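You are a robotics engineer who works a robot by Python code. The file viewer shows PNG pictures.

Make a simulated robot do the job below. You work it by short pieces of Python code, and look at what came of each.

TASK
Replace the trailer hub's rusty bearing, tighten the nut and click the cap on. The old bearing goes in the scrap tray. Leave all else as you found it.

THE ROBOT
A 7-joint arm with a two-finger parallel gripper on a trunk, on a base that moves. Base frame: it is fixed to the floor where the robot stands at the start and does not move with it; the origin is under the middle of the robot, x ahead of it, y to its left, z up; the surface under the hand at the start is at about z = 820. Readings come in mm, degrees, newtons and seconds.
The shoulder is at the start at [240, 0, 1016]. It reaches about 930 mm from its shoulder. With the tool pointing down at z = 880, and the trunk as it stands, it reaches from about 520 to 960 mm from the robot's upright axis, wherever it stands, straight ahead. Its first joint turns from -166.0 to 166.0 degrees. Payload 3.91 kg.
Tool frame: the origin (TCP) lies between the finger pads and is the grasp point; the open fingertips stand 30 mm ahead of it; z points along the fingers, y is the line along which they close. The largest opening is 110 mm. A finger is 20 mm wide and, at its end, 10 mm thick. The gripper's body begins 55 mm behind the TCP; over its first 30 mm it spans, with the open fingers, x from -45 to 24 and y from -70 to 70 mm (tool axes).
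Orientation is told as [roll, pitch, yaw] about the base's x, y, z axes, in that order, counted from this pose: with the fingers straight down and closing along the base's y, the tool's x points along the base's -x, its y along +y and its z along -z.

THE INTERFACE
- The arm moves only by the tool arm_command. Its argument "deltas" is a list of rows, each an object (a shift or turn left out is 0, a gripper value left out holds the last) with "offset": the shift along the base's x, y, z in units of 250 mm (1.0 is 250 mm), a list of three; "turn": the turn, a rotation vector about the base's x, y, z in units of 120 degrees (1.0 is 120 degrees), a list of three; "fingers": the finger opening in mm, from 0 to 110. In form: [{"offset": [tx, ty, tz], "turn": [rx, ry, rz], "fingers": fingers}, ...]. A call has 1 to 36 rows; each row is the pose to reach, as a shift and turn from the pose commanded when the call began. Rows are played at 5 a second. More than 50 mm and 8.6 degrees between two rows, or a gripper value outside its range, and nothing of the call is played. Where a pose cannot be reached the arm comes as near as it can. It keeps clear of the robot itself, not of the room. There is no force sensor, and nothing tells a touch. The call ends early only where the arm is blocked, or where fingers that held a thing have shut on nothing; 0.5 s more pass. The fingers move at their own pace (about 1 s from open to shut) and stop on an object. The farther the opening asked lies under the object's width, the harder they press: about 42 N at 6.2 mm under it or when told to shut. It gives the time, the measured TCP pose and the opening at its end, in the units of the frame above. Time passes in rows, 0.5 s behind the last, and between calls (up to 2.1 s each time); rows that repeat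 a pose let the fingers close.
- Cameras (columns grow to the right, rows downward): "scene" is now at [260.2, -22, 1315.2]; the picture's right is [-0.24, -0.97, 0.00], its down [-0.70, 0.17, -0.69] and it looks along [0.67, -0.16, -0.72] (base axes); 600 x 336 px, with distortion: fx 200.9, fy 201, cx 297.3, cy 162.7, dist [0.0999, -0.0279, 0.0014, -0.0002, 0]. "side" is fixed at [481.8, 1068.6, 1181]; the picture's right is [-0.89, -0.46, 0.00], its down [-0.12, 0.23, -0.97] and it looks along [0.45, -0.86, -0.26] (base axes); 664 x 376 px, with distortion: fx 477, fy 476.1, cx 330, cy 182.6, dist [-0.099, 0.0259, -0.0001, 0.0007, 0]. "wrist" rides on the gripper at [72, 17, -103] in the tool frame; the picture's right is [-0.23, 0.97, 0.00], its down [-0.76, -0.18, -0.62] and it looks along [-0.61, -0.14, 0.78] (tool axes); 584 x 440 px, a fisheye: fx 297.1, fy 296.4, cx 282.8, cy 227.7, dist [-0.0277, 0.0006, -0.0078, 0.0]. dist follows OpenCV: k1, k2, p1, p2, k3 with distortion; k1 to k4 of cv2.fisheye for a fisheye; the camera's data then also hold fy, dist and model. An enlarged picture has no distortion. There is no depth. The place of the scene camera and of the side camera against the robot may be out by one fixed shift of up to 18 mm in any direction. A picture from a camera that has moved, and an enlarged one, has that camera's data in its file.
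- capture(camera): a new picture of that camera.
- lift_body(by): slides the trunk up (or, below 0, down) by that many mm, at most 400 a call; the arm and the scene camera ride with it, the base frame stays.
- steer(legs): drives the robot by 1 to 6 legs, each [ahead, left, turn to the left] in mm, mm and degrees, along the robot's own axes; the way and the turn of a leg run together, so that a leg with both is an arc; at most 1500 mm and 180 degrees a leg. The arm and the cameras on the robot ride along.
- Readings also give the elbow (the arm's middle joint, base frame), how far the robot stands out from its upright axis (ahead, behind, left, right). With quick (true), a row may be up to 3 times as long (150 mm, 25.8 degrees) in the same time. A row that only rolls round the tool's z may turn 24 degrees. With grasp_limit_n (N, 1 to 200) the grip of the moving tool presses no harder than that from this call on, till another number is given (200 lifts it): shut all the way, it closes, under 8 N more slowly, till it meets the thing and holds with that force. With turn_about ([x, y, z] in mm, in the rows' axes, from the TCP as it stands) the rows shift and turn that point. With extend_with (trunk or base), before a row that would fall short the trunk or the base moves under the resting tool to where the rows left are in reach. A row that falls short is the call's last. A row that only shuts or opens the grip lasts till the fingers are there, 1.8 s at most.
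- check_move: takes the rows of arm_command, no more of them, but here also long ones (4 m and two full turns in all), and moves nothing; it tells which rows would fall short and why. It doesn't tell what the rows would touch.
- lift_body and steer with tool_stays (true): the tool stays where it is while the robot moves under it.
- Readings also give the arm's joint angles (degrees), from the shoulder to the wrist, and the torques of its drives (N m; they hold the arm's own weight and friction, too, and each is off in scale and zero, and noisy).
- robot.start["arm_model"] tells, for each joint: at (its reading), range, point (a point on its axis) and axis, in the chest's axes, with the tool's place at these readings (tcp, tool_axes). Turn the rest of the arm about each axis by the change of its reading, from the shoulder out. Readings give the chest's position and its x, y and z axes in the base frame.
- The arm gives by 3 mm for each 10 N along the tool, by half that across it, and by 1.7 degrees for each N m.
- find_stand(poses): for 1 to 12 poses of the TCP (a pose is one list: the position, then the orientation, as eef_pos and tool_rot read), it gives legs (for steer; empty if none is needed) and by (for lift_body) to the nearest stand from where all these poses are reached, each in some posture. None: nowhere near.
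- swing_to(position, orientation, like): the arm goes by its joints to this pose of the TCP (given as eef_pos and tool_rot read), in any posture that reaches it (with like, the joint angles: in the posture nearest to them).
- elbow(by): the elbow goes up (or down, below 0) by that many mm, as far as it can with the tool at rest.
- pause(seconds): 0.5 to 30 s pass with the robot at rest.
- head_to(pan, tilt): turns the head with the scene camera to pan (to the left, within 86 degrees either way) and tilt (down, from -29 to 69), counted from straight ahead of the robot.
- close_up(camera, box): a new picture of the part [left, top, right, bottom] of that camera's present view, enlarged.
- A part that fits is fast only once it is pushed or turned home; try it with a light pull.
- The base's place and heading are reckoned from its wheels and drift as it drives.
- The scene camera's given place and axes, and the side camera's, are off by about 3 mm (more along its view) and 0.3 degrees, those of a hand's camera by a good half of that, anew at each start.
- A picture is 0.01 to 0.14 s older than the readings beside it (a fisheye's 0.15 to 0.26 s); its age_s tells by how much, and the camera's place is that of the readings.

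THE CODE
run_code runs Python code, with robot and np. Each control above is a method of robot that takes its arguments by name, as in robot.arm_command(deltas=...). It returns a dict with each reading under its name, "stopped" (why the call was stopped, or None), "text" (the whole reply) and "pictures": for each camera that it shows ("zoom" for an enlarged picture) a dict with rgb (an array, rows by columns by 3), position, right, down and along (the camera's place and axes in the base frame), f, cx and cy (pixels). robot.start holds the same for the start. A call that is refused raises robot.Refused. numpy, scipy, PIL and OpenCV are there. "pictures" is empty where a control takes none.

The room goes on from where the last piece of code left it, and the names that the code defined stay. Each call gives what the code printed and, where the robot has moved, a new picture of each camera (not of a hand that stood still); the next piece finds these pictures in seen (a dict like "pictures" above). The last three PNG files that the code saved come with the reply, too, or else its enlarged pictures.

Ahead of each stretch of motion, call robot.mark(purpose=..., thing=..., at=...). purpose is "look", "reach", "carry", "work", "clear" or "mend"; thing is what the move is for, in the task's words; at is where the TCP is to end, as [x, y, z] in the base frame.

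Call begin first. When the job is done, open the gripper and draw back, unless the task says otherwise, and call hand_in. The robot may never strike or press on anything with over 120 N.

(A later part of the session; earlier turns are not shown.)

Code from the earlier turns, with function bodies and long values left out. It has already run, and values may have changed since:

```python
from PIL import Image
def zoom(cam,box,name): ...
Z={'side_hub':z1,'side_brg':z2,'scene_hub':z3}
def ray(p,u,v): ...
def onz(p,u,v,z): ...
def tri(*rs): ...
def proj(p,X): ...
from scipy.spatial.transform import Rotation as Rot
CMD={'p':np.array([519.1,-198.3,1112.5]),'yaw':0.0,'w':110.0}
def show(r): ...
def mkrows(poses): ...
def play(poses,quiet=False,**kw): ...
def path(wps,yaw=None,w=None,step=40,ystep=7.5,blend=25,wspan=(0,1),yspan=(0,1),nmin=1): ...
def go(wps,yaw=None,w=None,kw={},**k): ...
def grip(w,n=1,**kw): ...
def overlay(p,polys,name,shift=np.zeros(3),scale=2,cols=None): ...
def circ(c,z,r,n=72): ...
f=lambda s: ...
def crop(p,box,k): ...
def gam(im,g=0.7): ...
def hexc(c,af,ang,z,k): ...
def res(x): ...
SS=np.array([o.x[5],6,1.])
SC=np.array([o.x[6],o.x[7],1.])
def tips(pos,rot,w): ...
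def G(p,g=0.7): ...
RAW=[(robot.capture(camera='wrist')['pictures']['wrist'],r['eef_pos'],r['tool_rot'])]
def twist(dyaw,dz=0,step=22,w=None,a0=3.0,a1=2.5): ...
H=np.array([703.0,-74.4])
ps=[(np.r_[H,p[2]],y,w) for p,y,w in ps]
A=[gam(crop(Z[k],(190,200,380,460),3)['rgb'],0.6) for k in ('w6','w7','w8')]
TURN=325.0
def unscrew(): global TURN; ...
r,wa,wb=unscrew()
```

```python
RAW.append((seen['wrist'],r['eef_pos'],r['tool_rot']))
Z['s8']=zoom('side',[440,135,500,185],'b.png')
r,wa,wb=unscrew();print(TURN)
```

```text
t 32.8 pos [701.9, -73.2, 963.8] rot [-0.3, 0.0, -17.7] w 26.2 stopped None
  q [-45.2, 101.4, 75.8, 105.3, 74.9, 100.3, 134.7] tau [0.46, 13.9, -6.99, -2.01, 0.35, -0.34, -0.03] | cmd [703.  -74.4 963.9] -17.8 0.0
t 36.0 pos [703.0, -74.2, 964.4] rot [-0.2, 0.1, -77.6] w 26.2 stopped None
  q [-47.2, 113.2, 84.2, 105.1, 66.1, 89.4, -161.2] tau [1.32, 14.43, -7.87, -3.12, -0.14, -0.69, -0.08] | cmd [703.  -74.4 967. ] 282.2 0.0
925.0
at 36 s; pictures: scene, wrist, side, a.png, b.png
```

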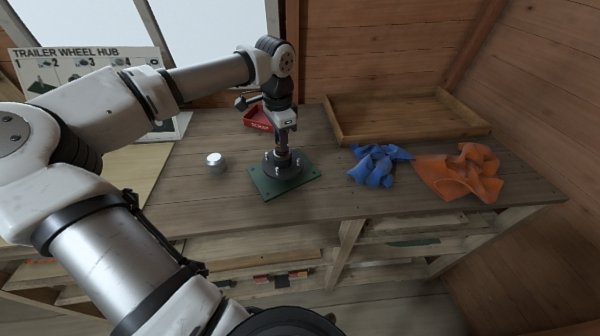

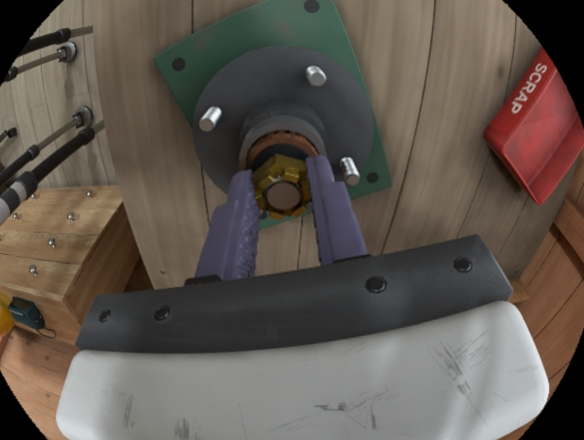

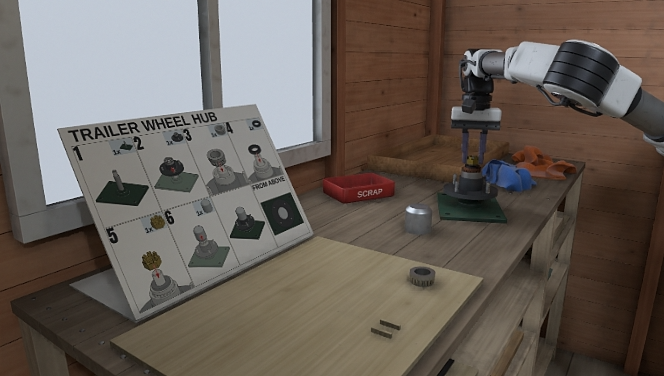

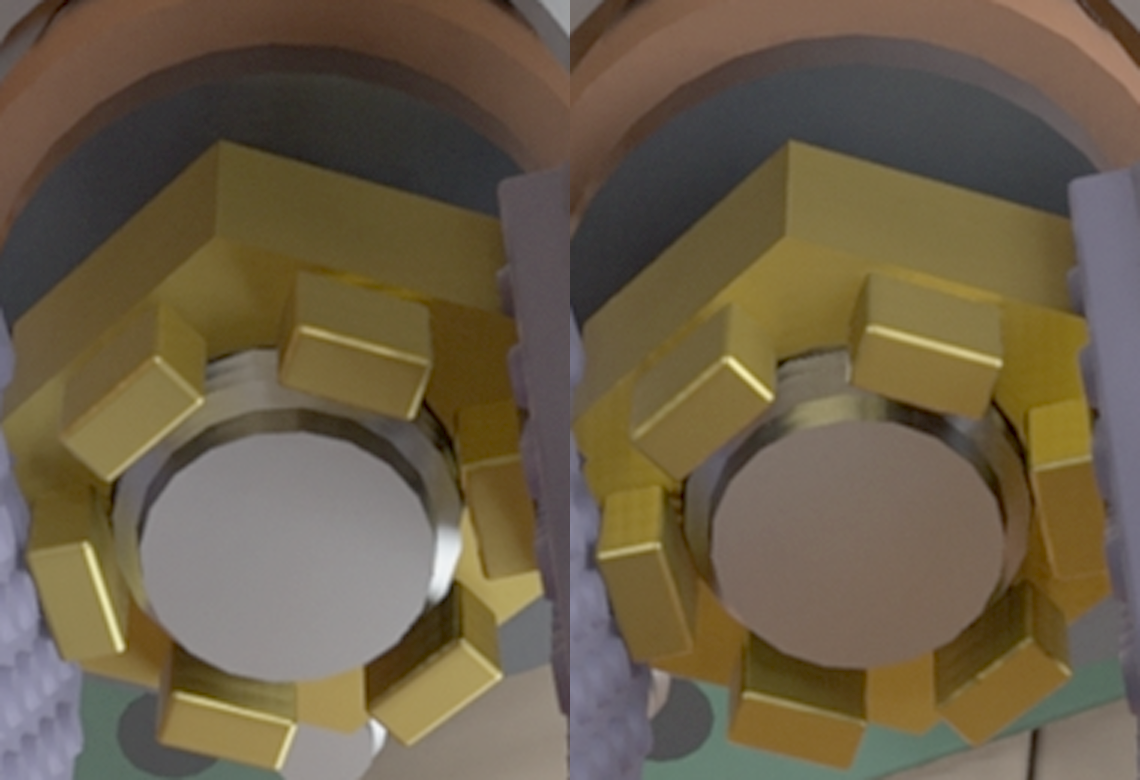

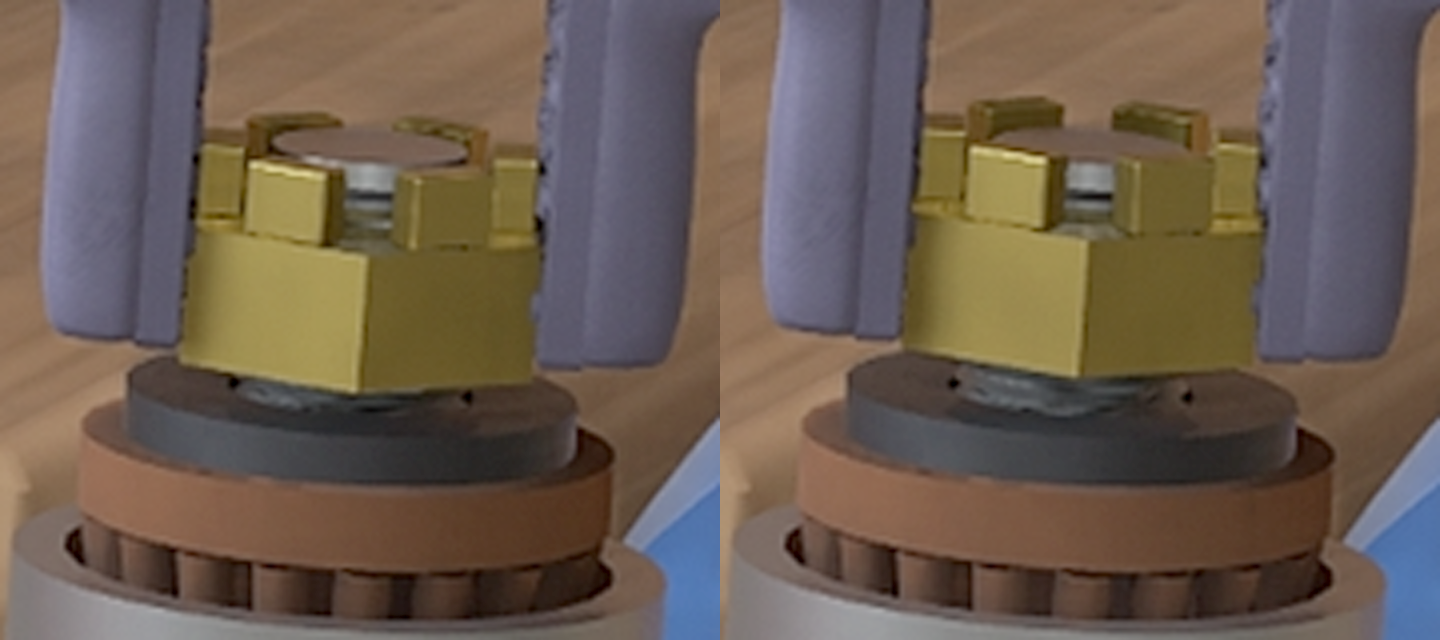

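```python
Z['s8']=zoom('side',[440,135,500,185],'b.png')
r,wa,wb=unscrew();print(TURN)
```

```text
t 40.8 pos [701.8, -73.7, 965.7] rot [-0.2, -0.1, -18.0] w 26.2 stopped None
  q [-45.2, 101.8, 75.9, 105.2, 74.7, 100.0, 135.2] tau [0.43, 13.4, -6.59, -2.09, -0.01, -0.03, -0.03] | cmd [703.  -74.4 965.2] -17.8 0.0
t 44.1 pos [703.4, -74.5, 966.6] rot [0.0, 0.0, -77.9] w 26.2 stopped None
  q [-47.1, 112.8, 83.8, 105.0, 66.4, 89.8, -161.2] tau [1.13, 13.34, -8.04, -3.17, -0.43, -0.5, -0.04] | cmd [703.  -74.4 968.2] 282.2 0.0
1225.0
at 44 s; pictures: scene, wrist, side, a.png, b.png
```

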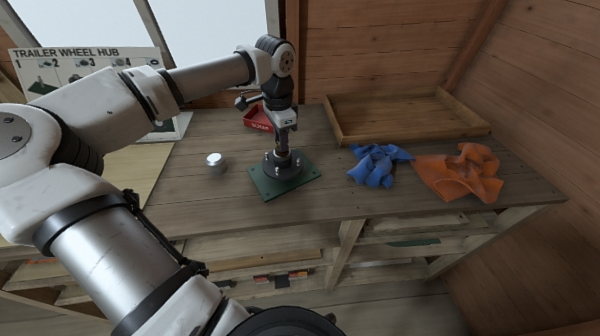

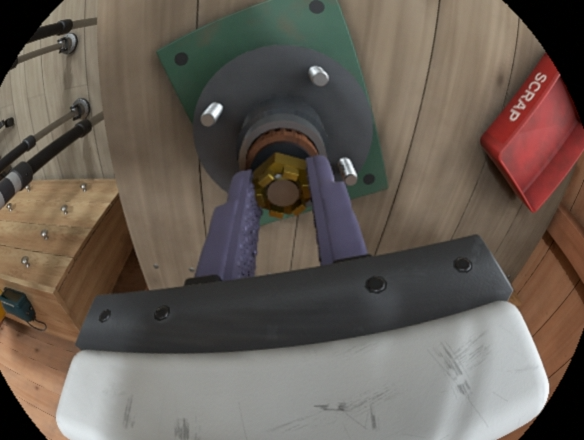

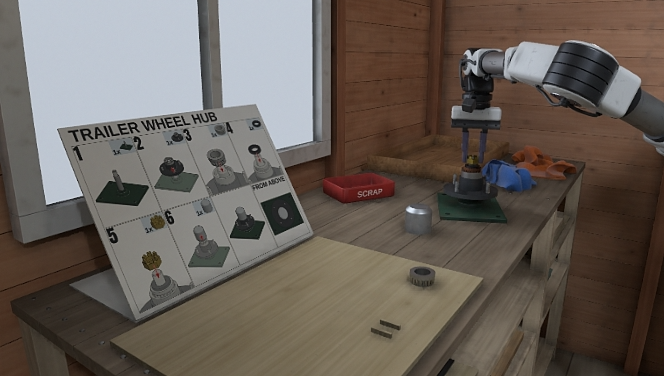

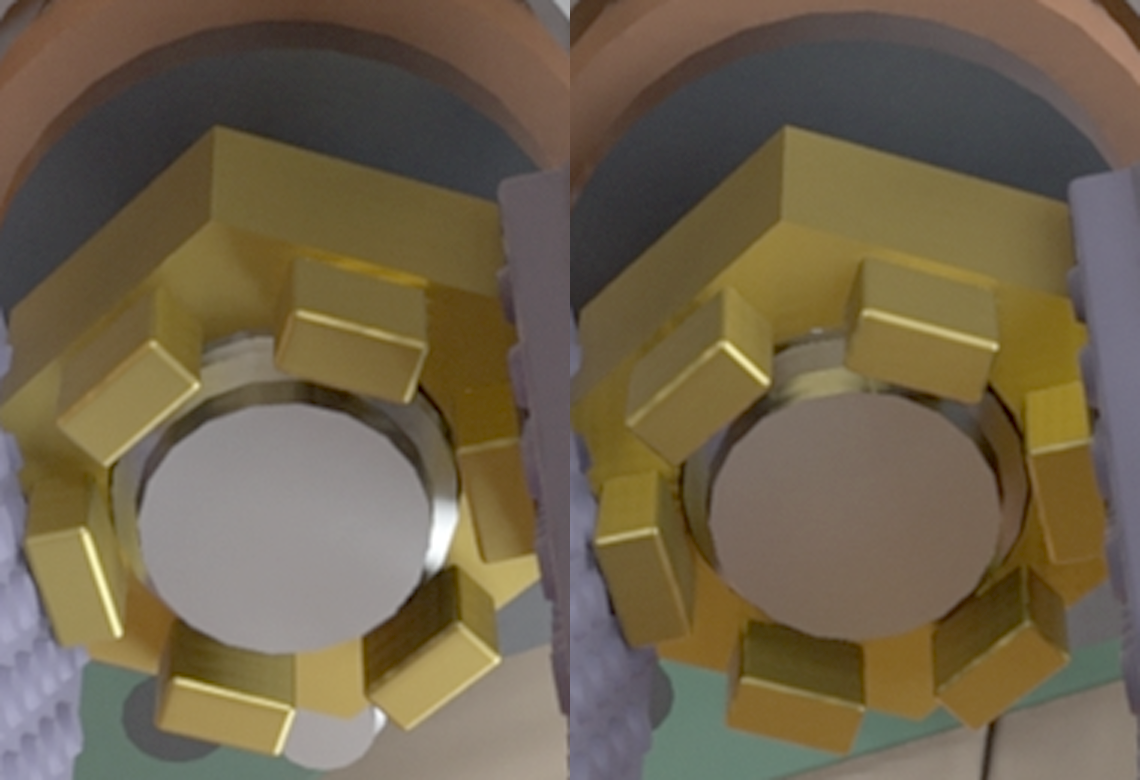

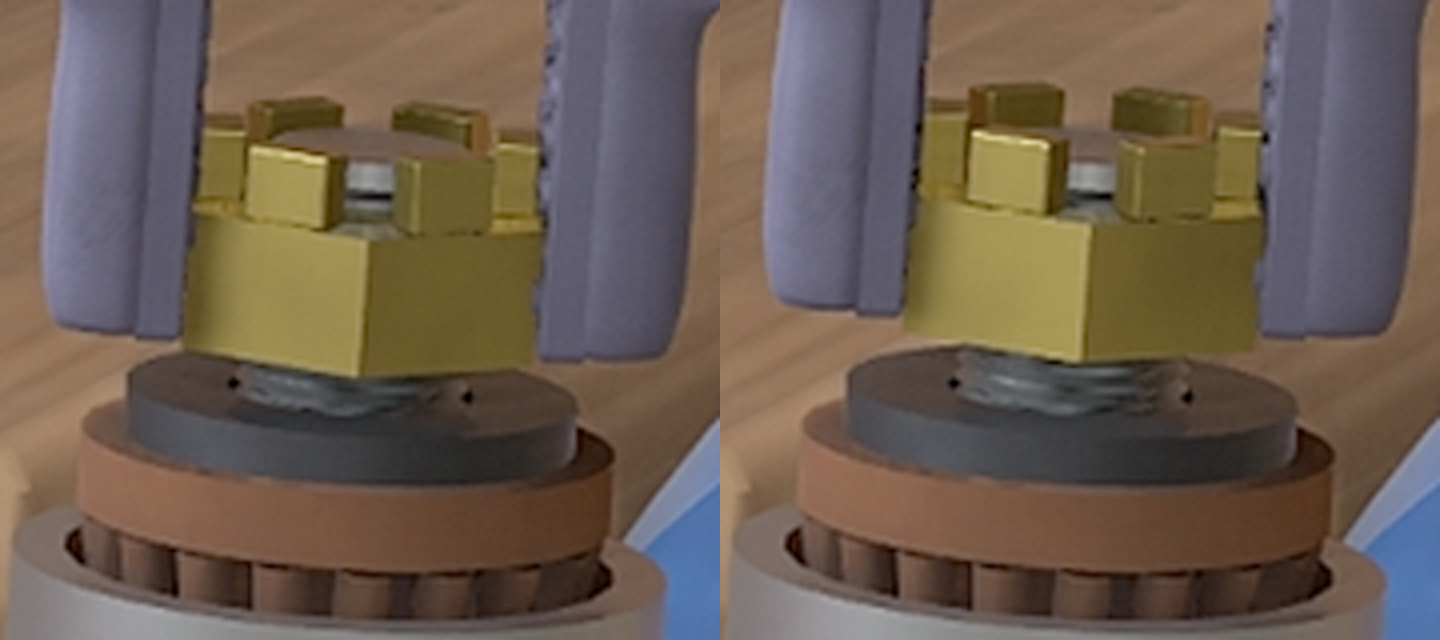

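```python
def nutmask(p):
    im=p['rgb'].astype(float);R,Gc,B=im[...,0],im[...,1],im[...,2]
    return np.clip(((Gc-B)/(Gc+B+1)-0.2)/0.1,0,1)*np.clip((Gc/(R+1)-0.76)/0.05,0,1)
def nutbottom(p):
    m=nutmask(p)[120:250,335:365]
    prof=m.mean(1);i=np.where(prof>0.5)[0].max()
    return 120+i+(prof[i]-0.5)/(prof[i]-prof[i+1])
sN=zoom('side',[440,135,500,185],'b.png')
print([round(nutbottom(q),2) for q in (Z['s5'],Z['s8'],sN)])
def unscrew():
    global TURN
    s0=zoom('side',[440,135,500,185],'b.png')
    z0=961.3+TURN/360*1.5
    ps=[(CMD['p'],CMD['yaw'],42)]+twist(-300,z0-CMD['p'][2],step=23.5,a0=2,a1=2)
    ps+=[(ps[-1][0],ps[-1][1],0)]
    r=play(ps)
    wa=zoom('wrist',[200,90,370,260],'a.png')
    if r['stopped'] or not 25<r['width']<27.5: return r,None
    r=play(twist(300,1.25+2.4,step=23.5,a0=2,a1=2));TURN+=300
    wb=zoom('wrist',[200,90,370,260],'a.png')
    s=zoom('side',[440,135,500,185],'b.png')
    Image.fromarray(np.hstack([gam(crop(q,(190,200,380,460),3)['rgb'],0.6) for q in (wa,wb)])).save('a.png')
    Image.fromarray(np.hstack([gam(crop(q,(260,110,440,270),4)['rgb']) for q in (s0,s)])).save('b.png')
    rise=(nutbottom(s0)-nutbottom(s))/3.07
    print('TURN',TURN,'rise',round(rise,2))
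    return r,rise
if abs((nutbottom(Z['s8'])-nutbottom(sN))/3.07-1.25)<0.3:
    for i in range(3):
        r,rise=unscrew()
        if rise is None or abs(rise-1.25)>0.35 or r['stopped']: break
```

```text
[np.float64(236.71), np.float64(223.74), np.float64(219.86)]
t 48.7 pos [703.2, -74.5, 966.4] rot [-0.2, 0.1, -17.8] w 26.2 stopped None
  q [-45.2, 101.9, 75.9, 105.0, 74.4, 100.1, 135.2] tau [0.49, 13.25, -6.57, -2.09, 0.01, -0.06, -0.04] | cmd [703.  -74.4 966.4] -17.8 0.0
t 51.9 pos [703.0, -74.9, 969.5] rot [0.0, -0.1, -77.6] w 26.2 stopped None
  q [-47.3, 114.2, 84.4, 104.9, 65.2, 88.9, -161.0] tau [0.2, 12.85, -6.37, -2.76, 0.0, -0.14, 0.05] | cmd [703.  -74.4 970.1] 282.2 0.0
TURN 1525.0 rise 2.87
at 52 s; pictures: scene, wrist, side, a.png, b.png
```

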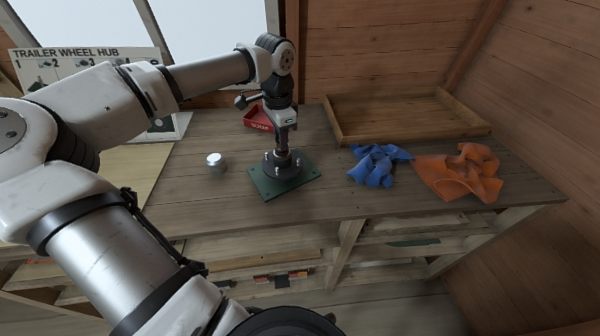

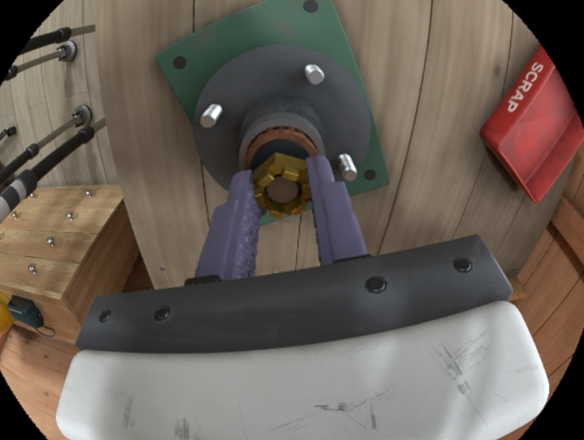

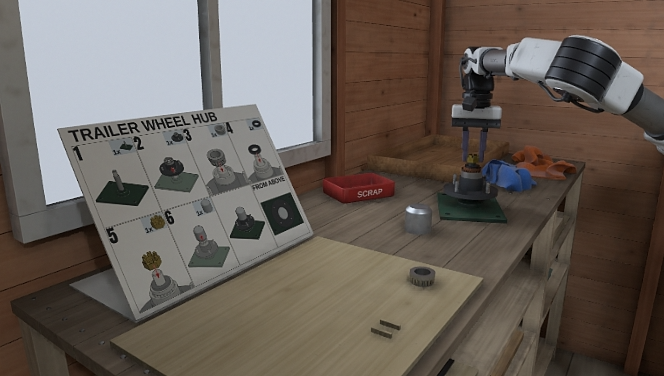

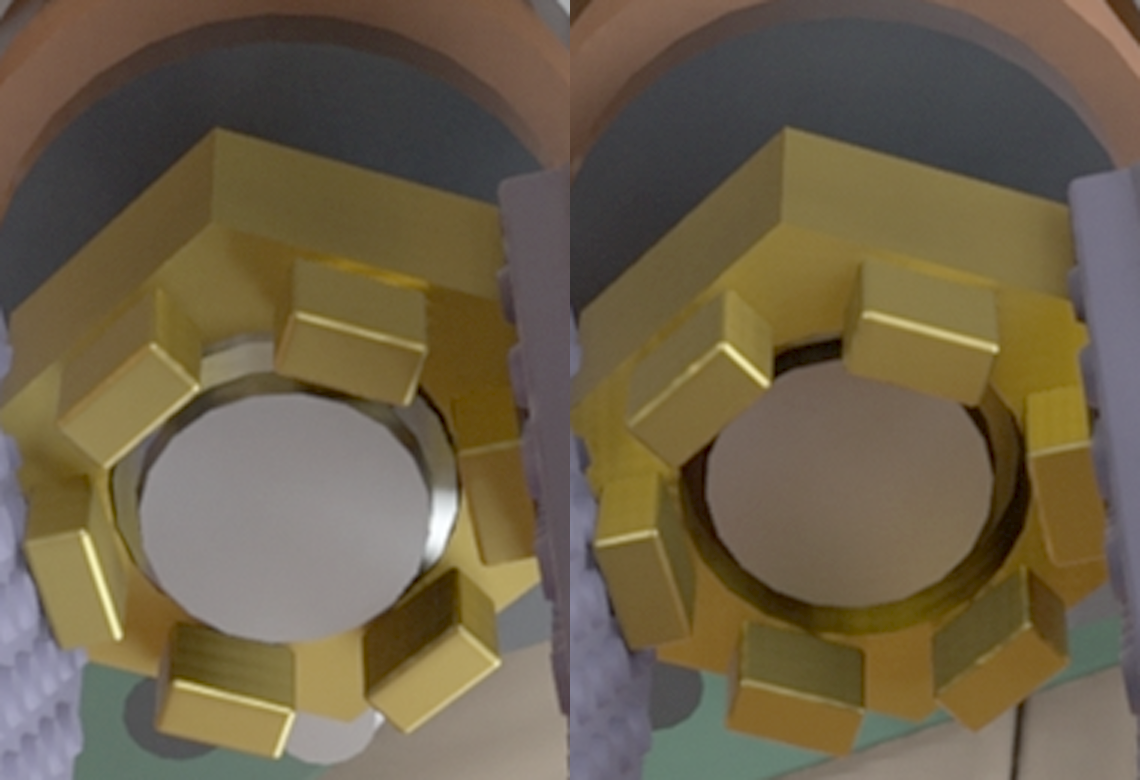

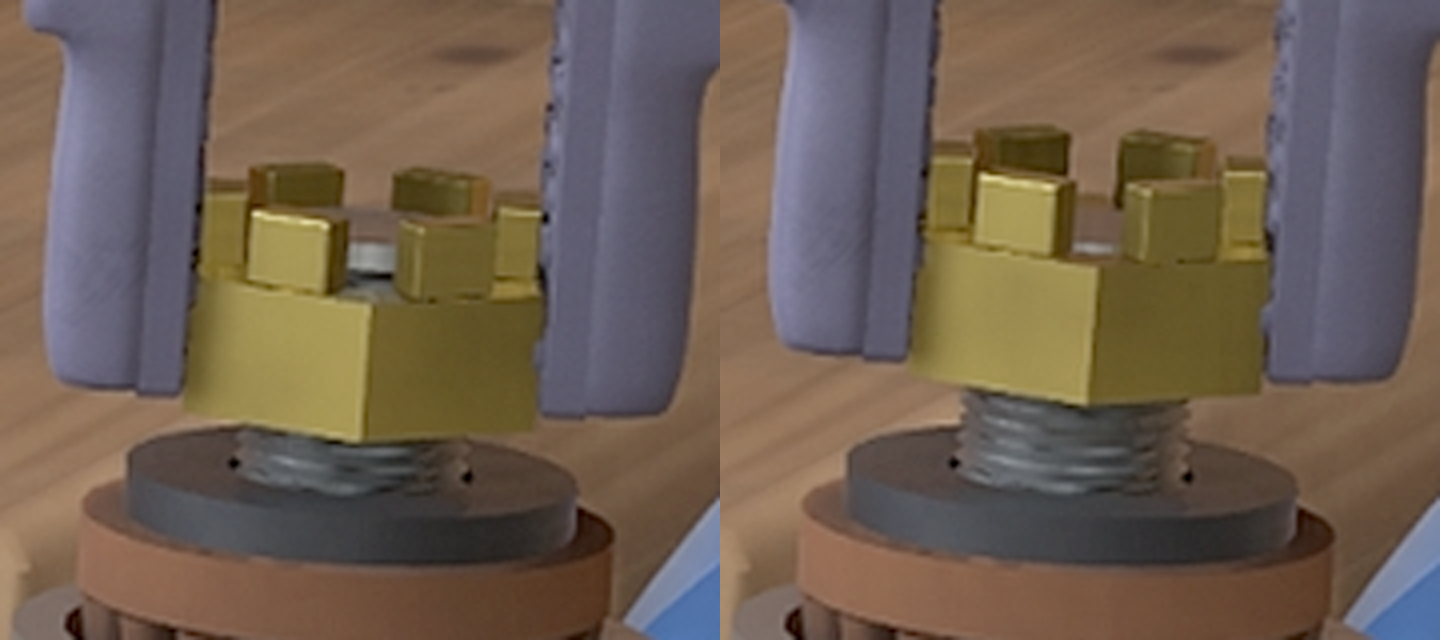

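```python
Z['w_nutfree']=zoom('wrist',[200,90,370,260],'a.png')
NUT=np.array([685.,105.])
robot.mark(purpose='carry',thing='nut',at=[685,105,850])
r=play([([703.3,-74.3,z],282.2,None) for z in (973,978,984,990)])
if r['eef_pos'][2]>987 and r['width']>25:
    Z['w_nutabove']=zoom('wrist',[200,90,370,260],'a.png')
    Z['s_nutabove']=zoom('side',[440,135,500,185],'a.png')
    Z['c_nutabove']=zoom('scene',[255,125,311,170],'a.png')
    ps=path([[700,-45,1002],[685,105,975],[685,105,856]],yaw=280,blend=60,step=35)
    ps+=[([685,105,852.5],280,None),([685,105,850],280,None)]
    r=play(ps)
    def zs_(X,name,hw=35,hh=22,cam='side'):
        p=robot.capture(camera=cam)['pictures'][cam]
        uv=proj(p,np.array(X)-(SS if cam=='side' else SC if cam=='scene' else 0))[0]
        return zoom(cam,[float(uv[0]-hw),float(uv[1]-hh),float(uv[0]+hw),float(uv[1]+hh)],name)
    Z['s9']=zs_([685,105,835],'a.png')
    Z['c9']=zoom('scene',[255,135,311,180],'b.png')
    Z['w9']=zoom('wrist',[200,90,370,260],'c.png')
```

```text
t 53.2 pos [701.8, -73.4, 990.1] rot [0.1, 0.1, -77.8] w 26.2 stopped None
  q [-46.8, 112.0, 80.1, 103.4, 66.2, 93.9, -161.4] tau [0.6, 13.24, -6.96, -2.88, -0.02, 0.03, -0.01] | cmd [703.3 -74.3 990. ] 282.2 0.0
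t 56.0 pos [685.9, 104.5, 851.6] rot [-0.1, 0.3, -80.1] w 26.2 stopped None
  q [-69.7, 98.5, 89.6, 112.4, 82.1, 87.4, -142.4] tau [0.43, 12.6, -6.43, -1.1, 0.05, -0.14, -0.09] | cmd [685. 105. 850.] 280.0 0.0
at 56 s; pictures: scene, wrist, side, a.png, b.png, c.png
```

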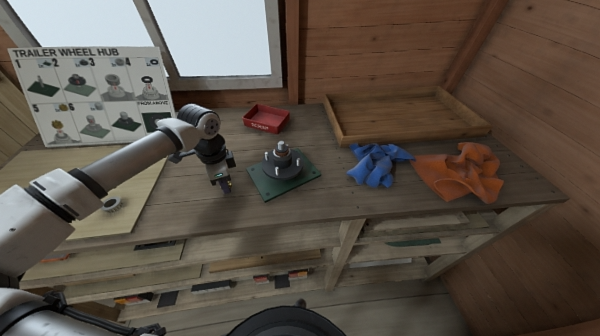

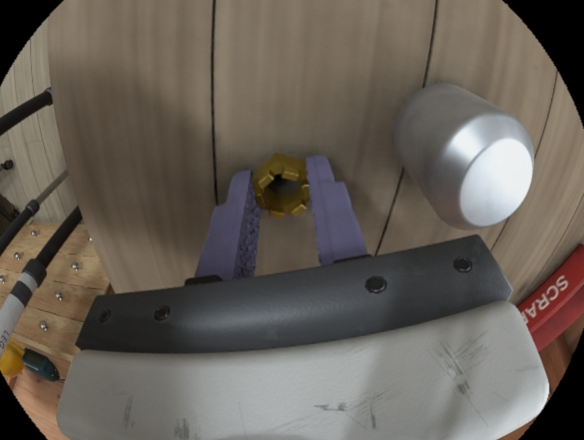

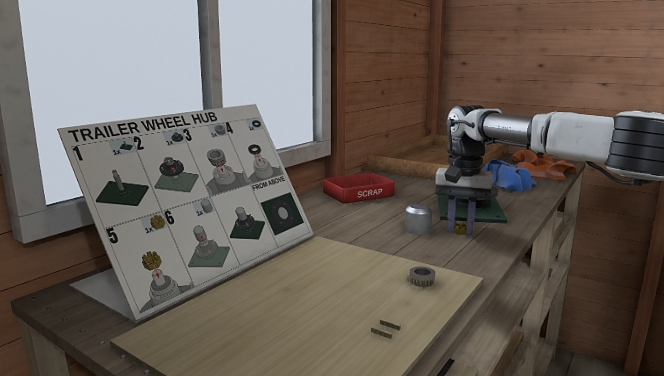

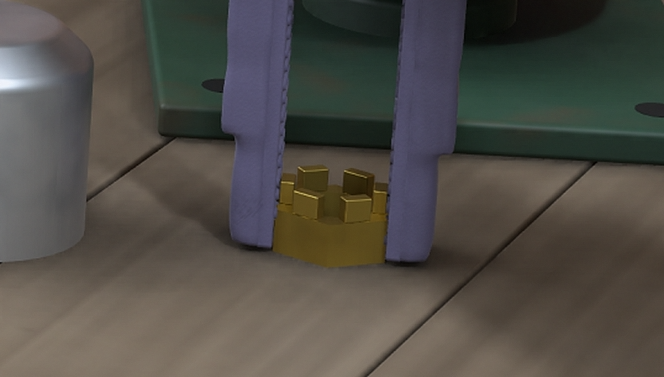

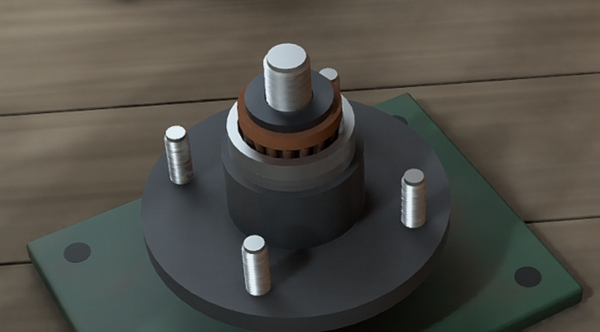

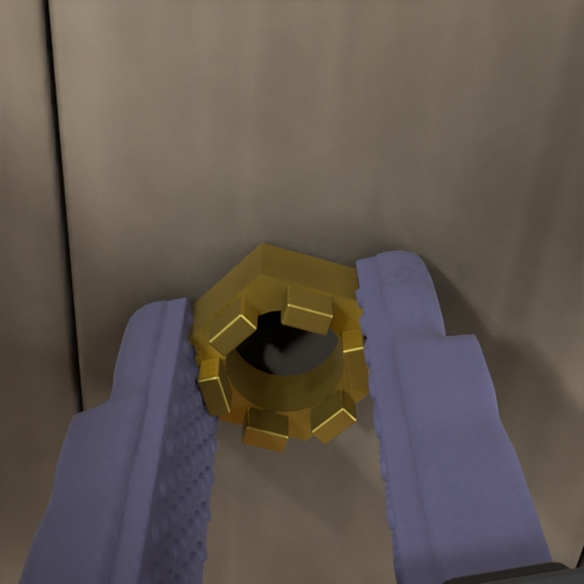

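```python
NUTPOSE=r['eef_pos']
robot.mark(purpose='clear',thing='nut',at=[685,105,900])
r=grip(48)
Z['w10']=zoom('wrist',[200,90,370,260],'c.png')
H=np.array([703.3,-74.3])
robot.mark(purpose='reach',thing='washer',at=[H[0],H[1],956.3])
ps=path([[685,105,975],[H[0],H[1],1010],[H[0],H[1],958]],blend=40,step=38)+[([H[0],H[1],956.3],280,None)]
print([np.round(p[0]).tolist() for p in ps])
r=play(ps)
Z['w11']=zoom('wrist',[200,90,370,260],'a.png')
Z['s11']=zoom('side',[440,135,500,185],'b.png')
Image.fromarray(gam(crop(Z['s11'],(220,140,480,310),4)['rgb'])).save('b.png')
```

```text
t 56.7 pos [685.7, 104.6, 849.5] rot [-0.1, 0.3, -80.1] w 47.9 stopped None
  q [-69.7, 98.4, 89.7, 112.5, 82.2, 87.3, -142.5] tau [0.51, 13.37, -6.86, -1.23, 0.03, -0.03, -0.04] | cmd [685. 105. 850.] 280.0 48.0
[[685.0, 105.0, 865.0], [685.0, 105.0, 895.0], [685.0, 105.0, 932.0], [686.0, 95.0, 967.0], [689.0, 62.0, 983.0], [693.0, 25.0, 991.0], [697.0, -11.0, 998.0], [701.0, -48.0, 1004.0], [703.0, -74.0, 990.0], [703.0, -74.0, 969.0], [703.0, -74.0, 958.0], [703.0, -74.0, 956.0]]
t 59.5 pos [703.8, -73.6, 957.0] rot [-0.1, 0.3, -80.1] w 47.9 stopped None
  q [-46.7, 110.2, 83.3, 105.6, 68.8, 91.0, -160.1] tau [0.16, 12.7, -6.7, -2.48, 0.03, -0.13, -0.07] | cmd [703.3 -74.3 956.3] 280.0 48.0
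at 60 s; pictures: scene, wrist, side, c.png, a.png, b.png
```

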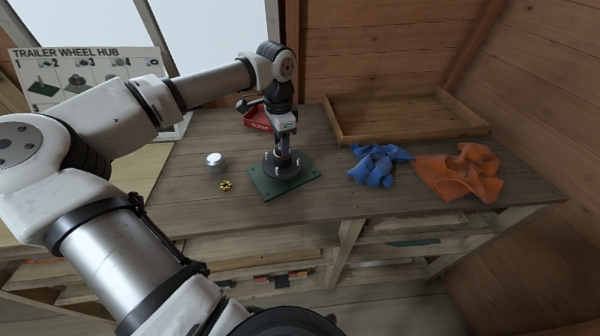

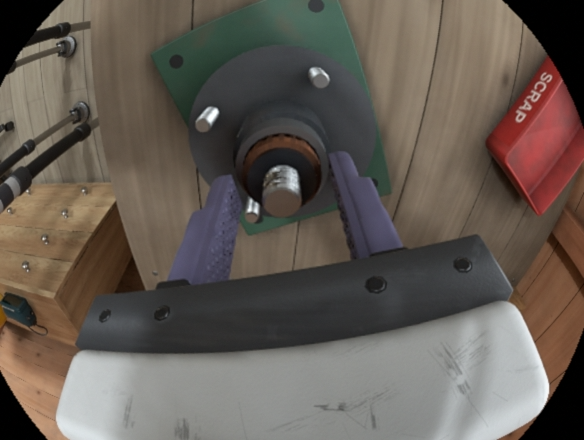

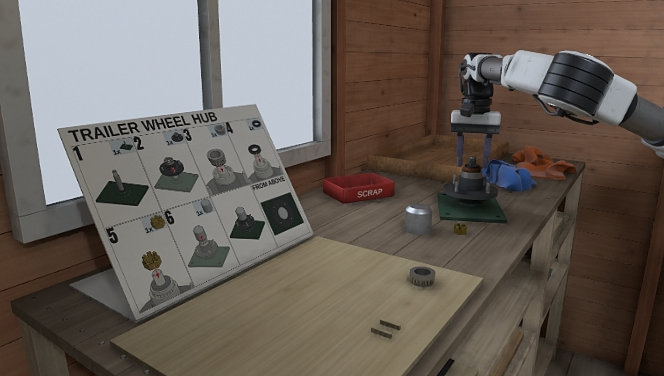

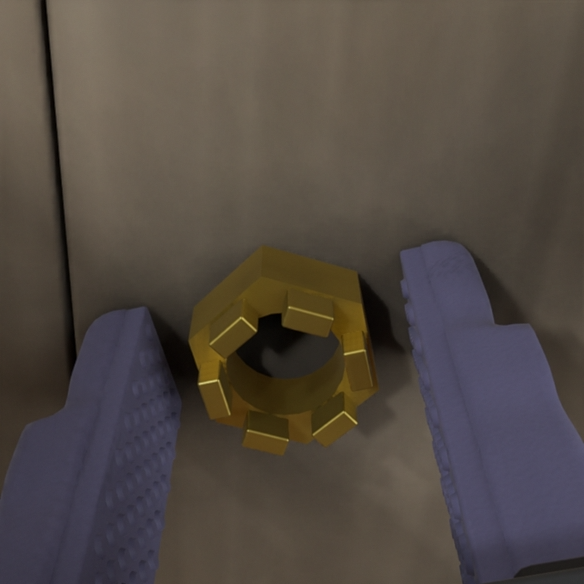

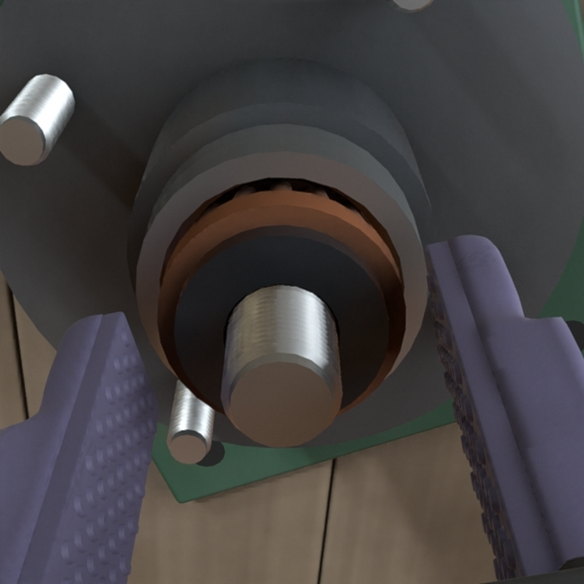

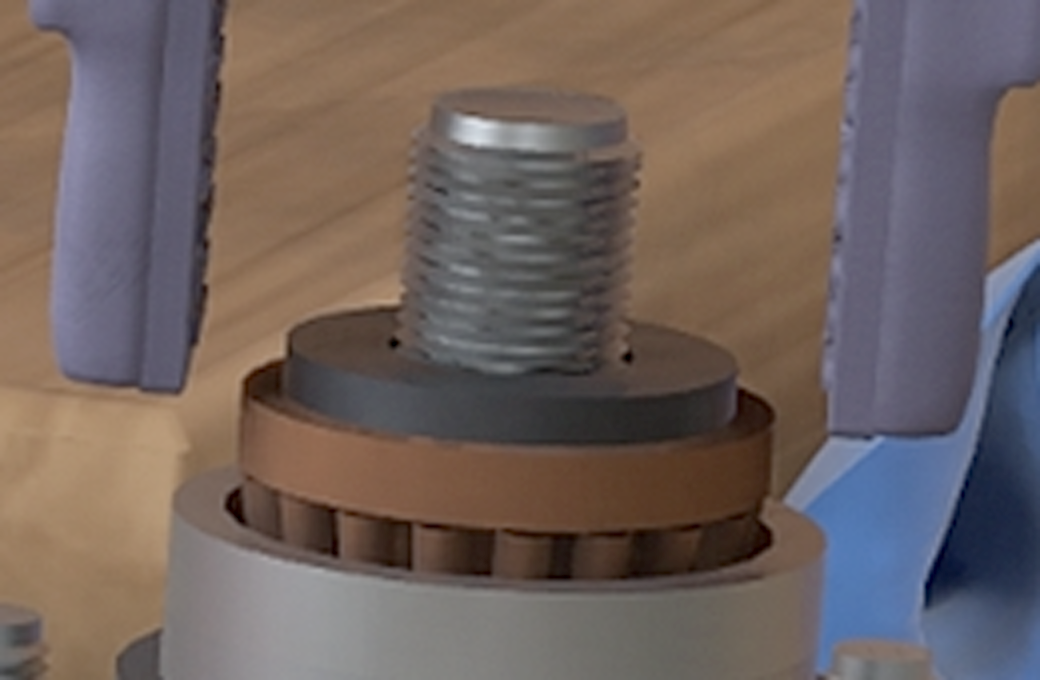

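```python
r=grip(0,grasp_limit_n=25)
Z['w12']=zoom('wrist',[200,90,370,260],'a.png')
Z['s12']=zoom('side',[440,135,500,185],'b.png')
if 31<r['width']<36:
    robot.mark(purpose='carry',thing='washer',at=[680,190,850])
    r=play([([H[0],H[1],z],280,None) for z in (959,965,973,982,989)])
    Z['w13']=zoom('wrist',[200,90,370,260],'c.png')
    Z['s13']=zoom('side',[440,135,500,185],'b.png')
    Image.fromarray(np.hstack([gam(crop(Z[k],(250,90,460,310),4)['rgb']) for k in ('s12','s13')])).save('b.png')
```

```text
t 60.8 pos [703.8, -73.6, 957.0] rot [-0.1, 0.3, -80.1] w 33.3 stopped None
  q [-46.7, 110.2, 83.3, 105.6, 68.8, 91.0, -160.1] tau [0.61, 12.77, -6.47, -2.74, 0.04, -0.06, -0.03] | cmd [703.3 -74.3 956.3] 280.0 0.0
t 62.2 pos [702.5, -74.2, 988.6] rot [-0.1, 0.3, -80.1] w 33.3 stopped None
  q [-46.7, 112.5, 80.7, 103.3, 66.0, 93.6, -159.0] tau [0.7, 13.17, -6.6, -3.23, -0.01, 0.02, -0.03] | cmd [703.3 -74.3 989. ] 280.0 0.0
at 62 s; pictures: scene, wrist, side, a.png, c.png, b.png
```

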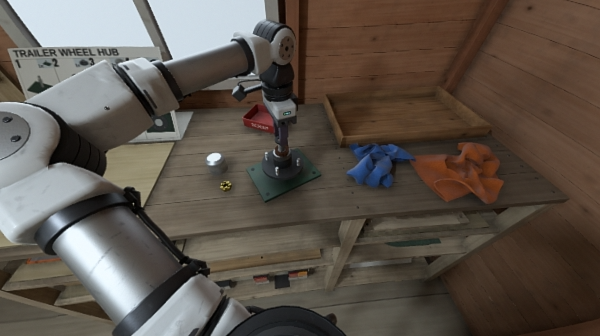

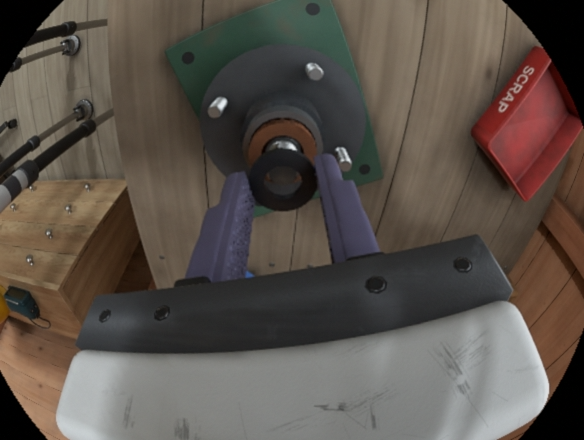

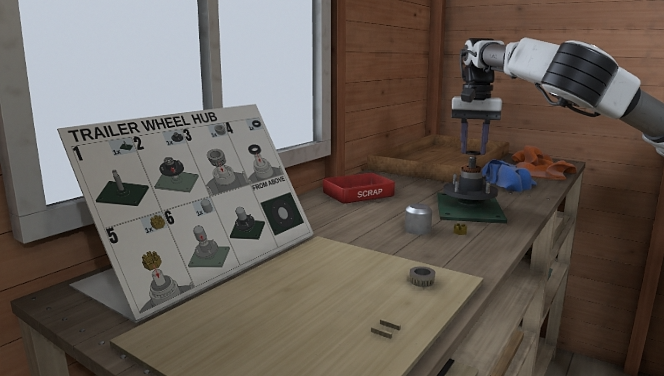

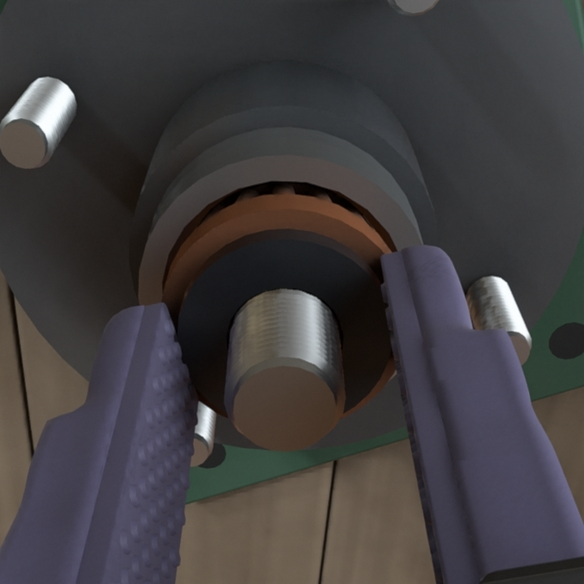

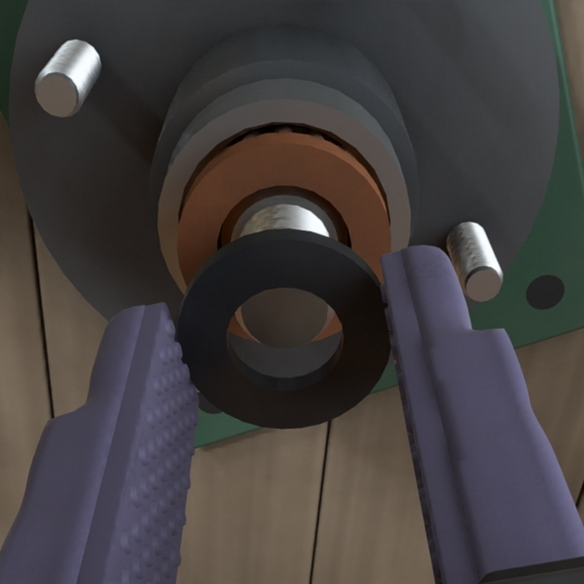

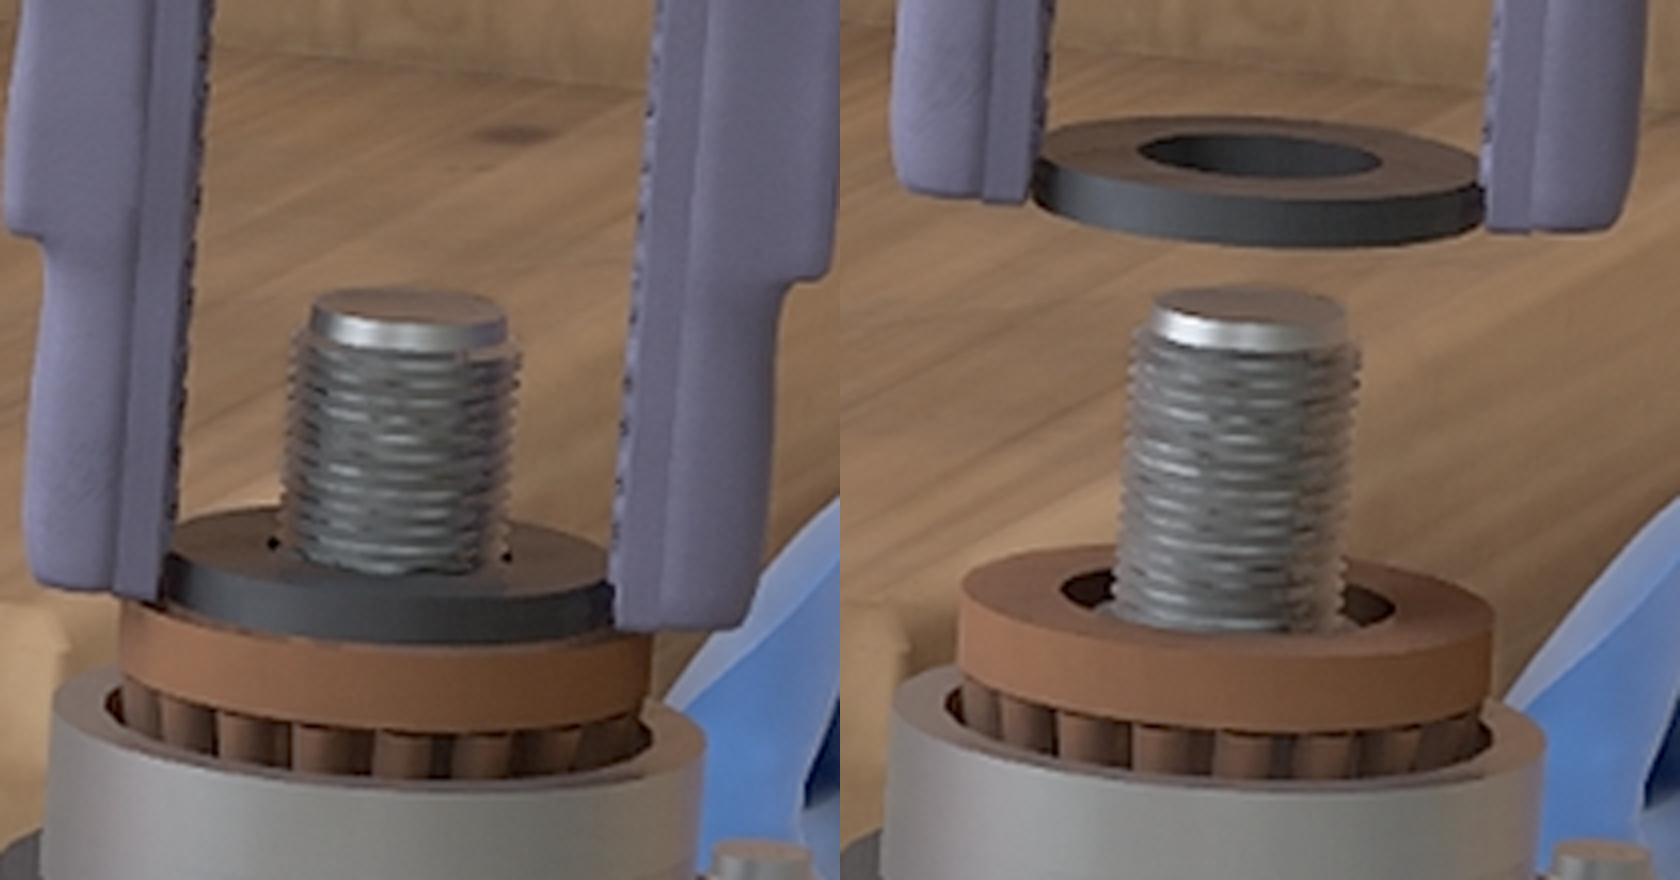

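```python
WSH=np.array([685.,175.])
robot.mark(purpose='carry',thing='washer',at=[685,175,850])
ps=path([[700,-40,1000],[685,175,960],[685,175,856]],blend=60,step=35)
ps+=[([685,175,852],280,None),([685,175,850],280,None)]
r=play(ps)
Z['s14']=zs_([685,175,830],'a.png')
Z['w14']=zoom('wrist',[200,90,370,260],'b.png')
def tryposes(L):
    rows=[]
    for p,y,pitch in L:
        rv=(Rot.from_euler('y',pitch,degrees=True)*Rot.from_euler('z',y-CMD['yaw'],degrees=True)).as_rotvec(degrees=True)
        rows.append({'offset':((np.array(p,float)-CMD['p'])/250).tolist(),'turn':(rv/120).tolist()})
    print(robot.check_move(deltas=rows)['text'])
for tgt,pit in (([955,-80,862],0),([975,-75,862],0),([995,-65,862],0),([985,-70,864],-12)):
    tryposes([([685,175,990],280,0),([703,-74,1000],280,0),([tgt[0]-20,tgt[1],940],260,pit),(tgt,260,pit)])
```

```text
t 65.3 pos [683.7, 174.9, 850.3] rot [0.0, 0.3, -80.1] w 33.3 stopped None
  q [-75.8, 97.0, 89.1, 108.3, 83.3, 88.9, -132.2] tau [0.38, 13.29, -6.33, -1.57, 0.07, -0.07, 0.02] | cmd [685. 175. 850.] 280.0 0.0
every row is in reach
would fall short: row 3, 4 (row 3: the arm is stretched; short by 8.0 mm and 1.0 degrees; no clear posture reaches the last pose from here; it does with the base 100.0 mm ahead and 0.0 to the left; it does with the tool turned by [17.0, -25.0, 0.0] degrees about the base axes; with extend_with the robot looks for a place from which the rows are in reach)
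would fall short: row 3, 4 (row 3: the arm is stretched; short by 29.0 mm and 2.0 degrees; no clear posture reaches the last pose from here; it does with the base 100.0 mm ahead and 0.0 to the left; it does with the tool turned by [-5.0, -30.0, 0.0] degrees about the base axes; with extend_with the robot looks for a place from which the rows are in reach)
every row is in reach
at 65 s; pictures: scene, wrist, side, a.png, b.png
```

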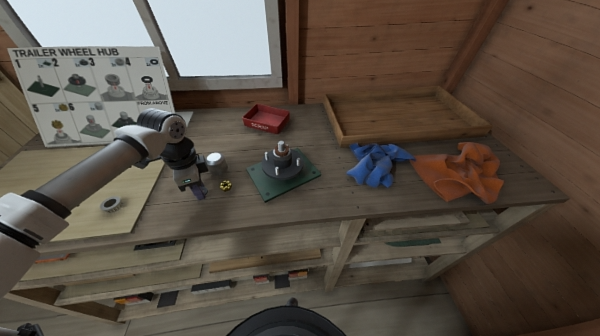

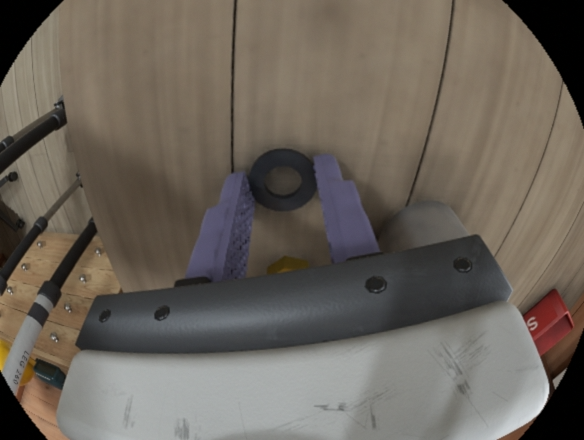

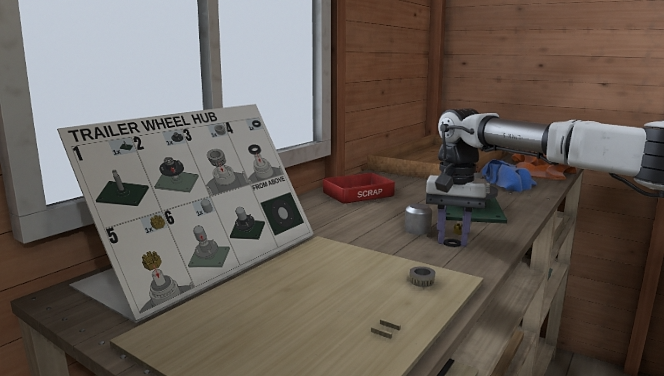

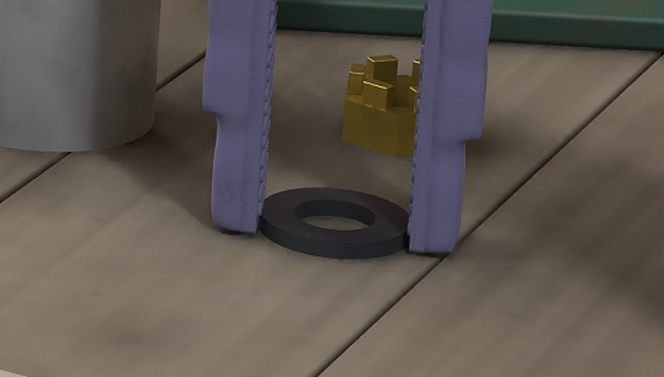

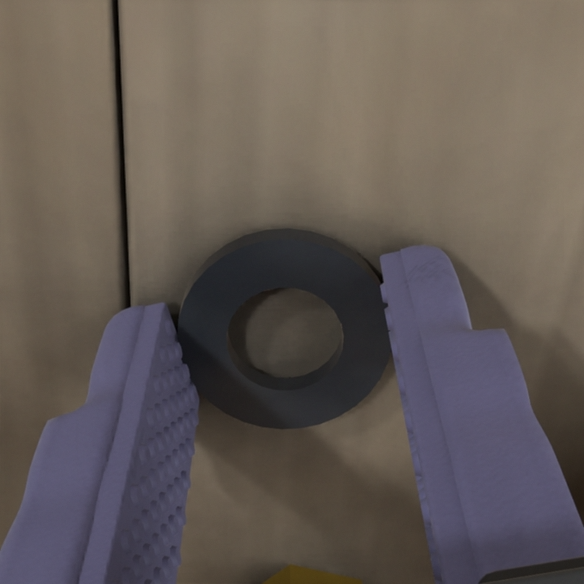

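```python
robot.mark(purpose='clear',thing='washer',at=[685,175,900])
r=grip(54)
Z['w15']=zoom('wrist',[200,90,370,260],'c.png')
robot.mark(purpose='reach',thing='rusty bearing',at=[H[0],H[1],947.5])
ps=path([[685,175,965],[H[0],H[1],1010],[H[0],H[1],950]],blend=40,step=38)+[([H[0],H[1],947.5],280,None)]
r=play(ps+[(ps[-1][0],280,0)],grasp_limit_n=200)
Z['w16']=zoom('wrist',[200,90,370,260],'a.png')
Z['s16']=zoom('side',[440,135,500,185],'b.png')
Image.fromarray(gam(crop(Z['s16'],(220,140,480,310),4)['rgb'])).save('b.png')
```

```text
t 65.8 pos [685.5, 175.8, 849.9] rot [-0.3, -0.2, -80.2] w 53.5 stopped None
  q [-75.8, 96.8, 89.0, 107.8, 82.9, 88.9, -131.9] tau [0.26, 13.72, -6.96, -1.26, 0.05, -0.05, -0.03] | cmd [685. 175. 850.] 280.0 54.0
t 70.1 pos [702.1, -74.3, 947.9] rot [-0.2, -0.2, -80.2] w 40.2 stopped None
  q [-46.8, 109.2, 83.8, 106.1, 69.6, 90.3, -160.3] tau [0.41, 13.33, -6.61, -2.6, 0.03, -0.03, -0.02] | cmd [703.3 -74.3 947.5] 280.0 0.0
at 70 s; pictures: scene, wrist, side, c.png, a.png, b.png
```

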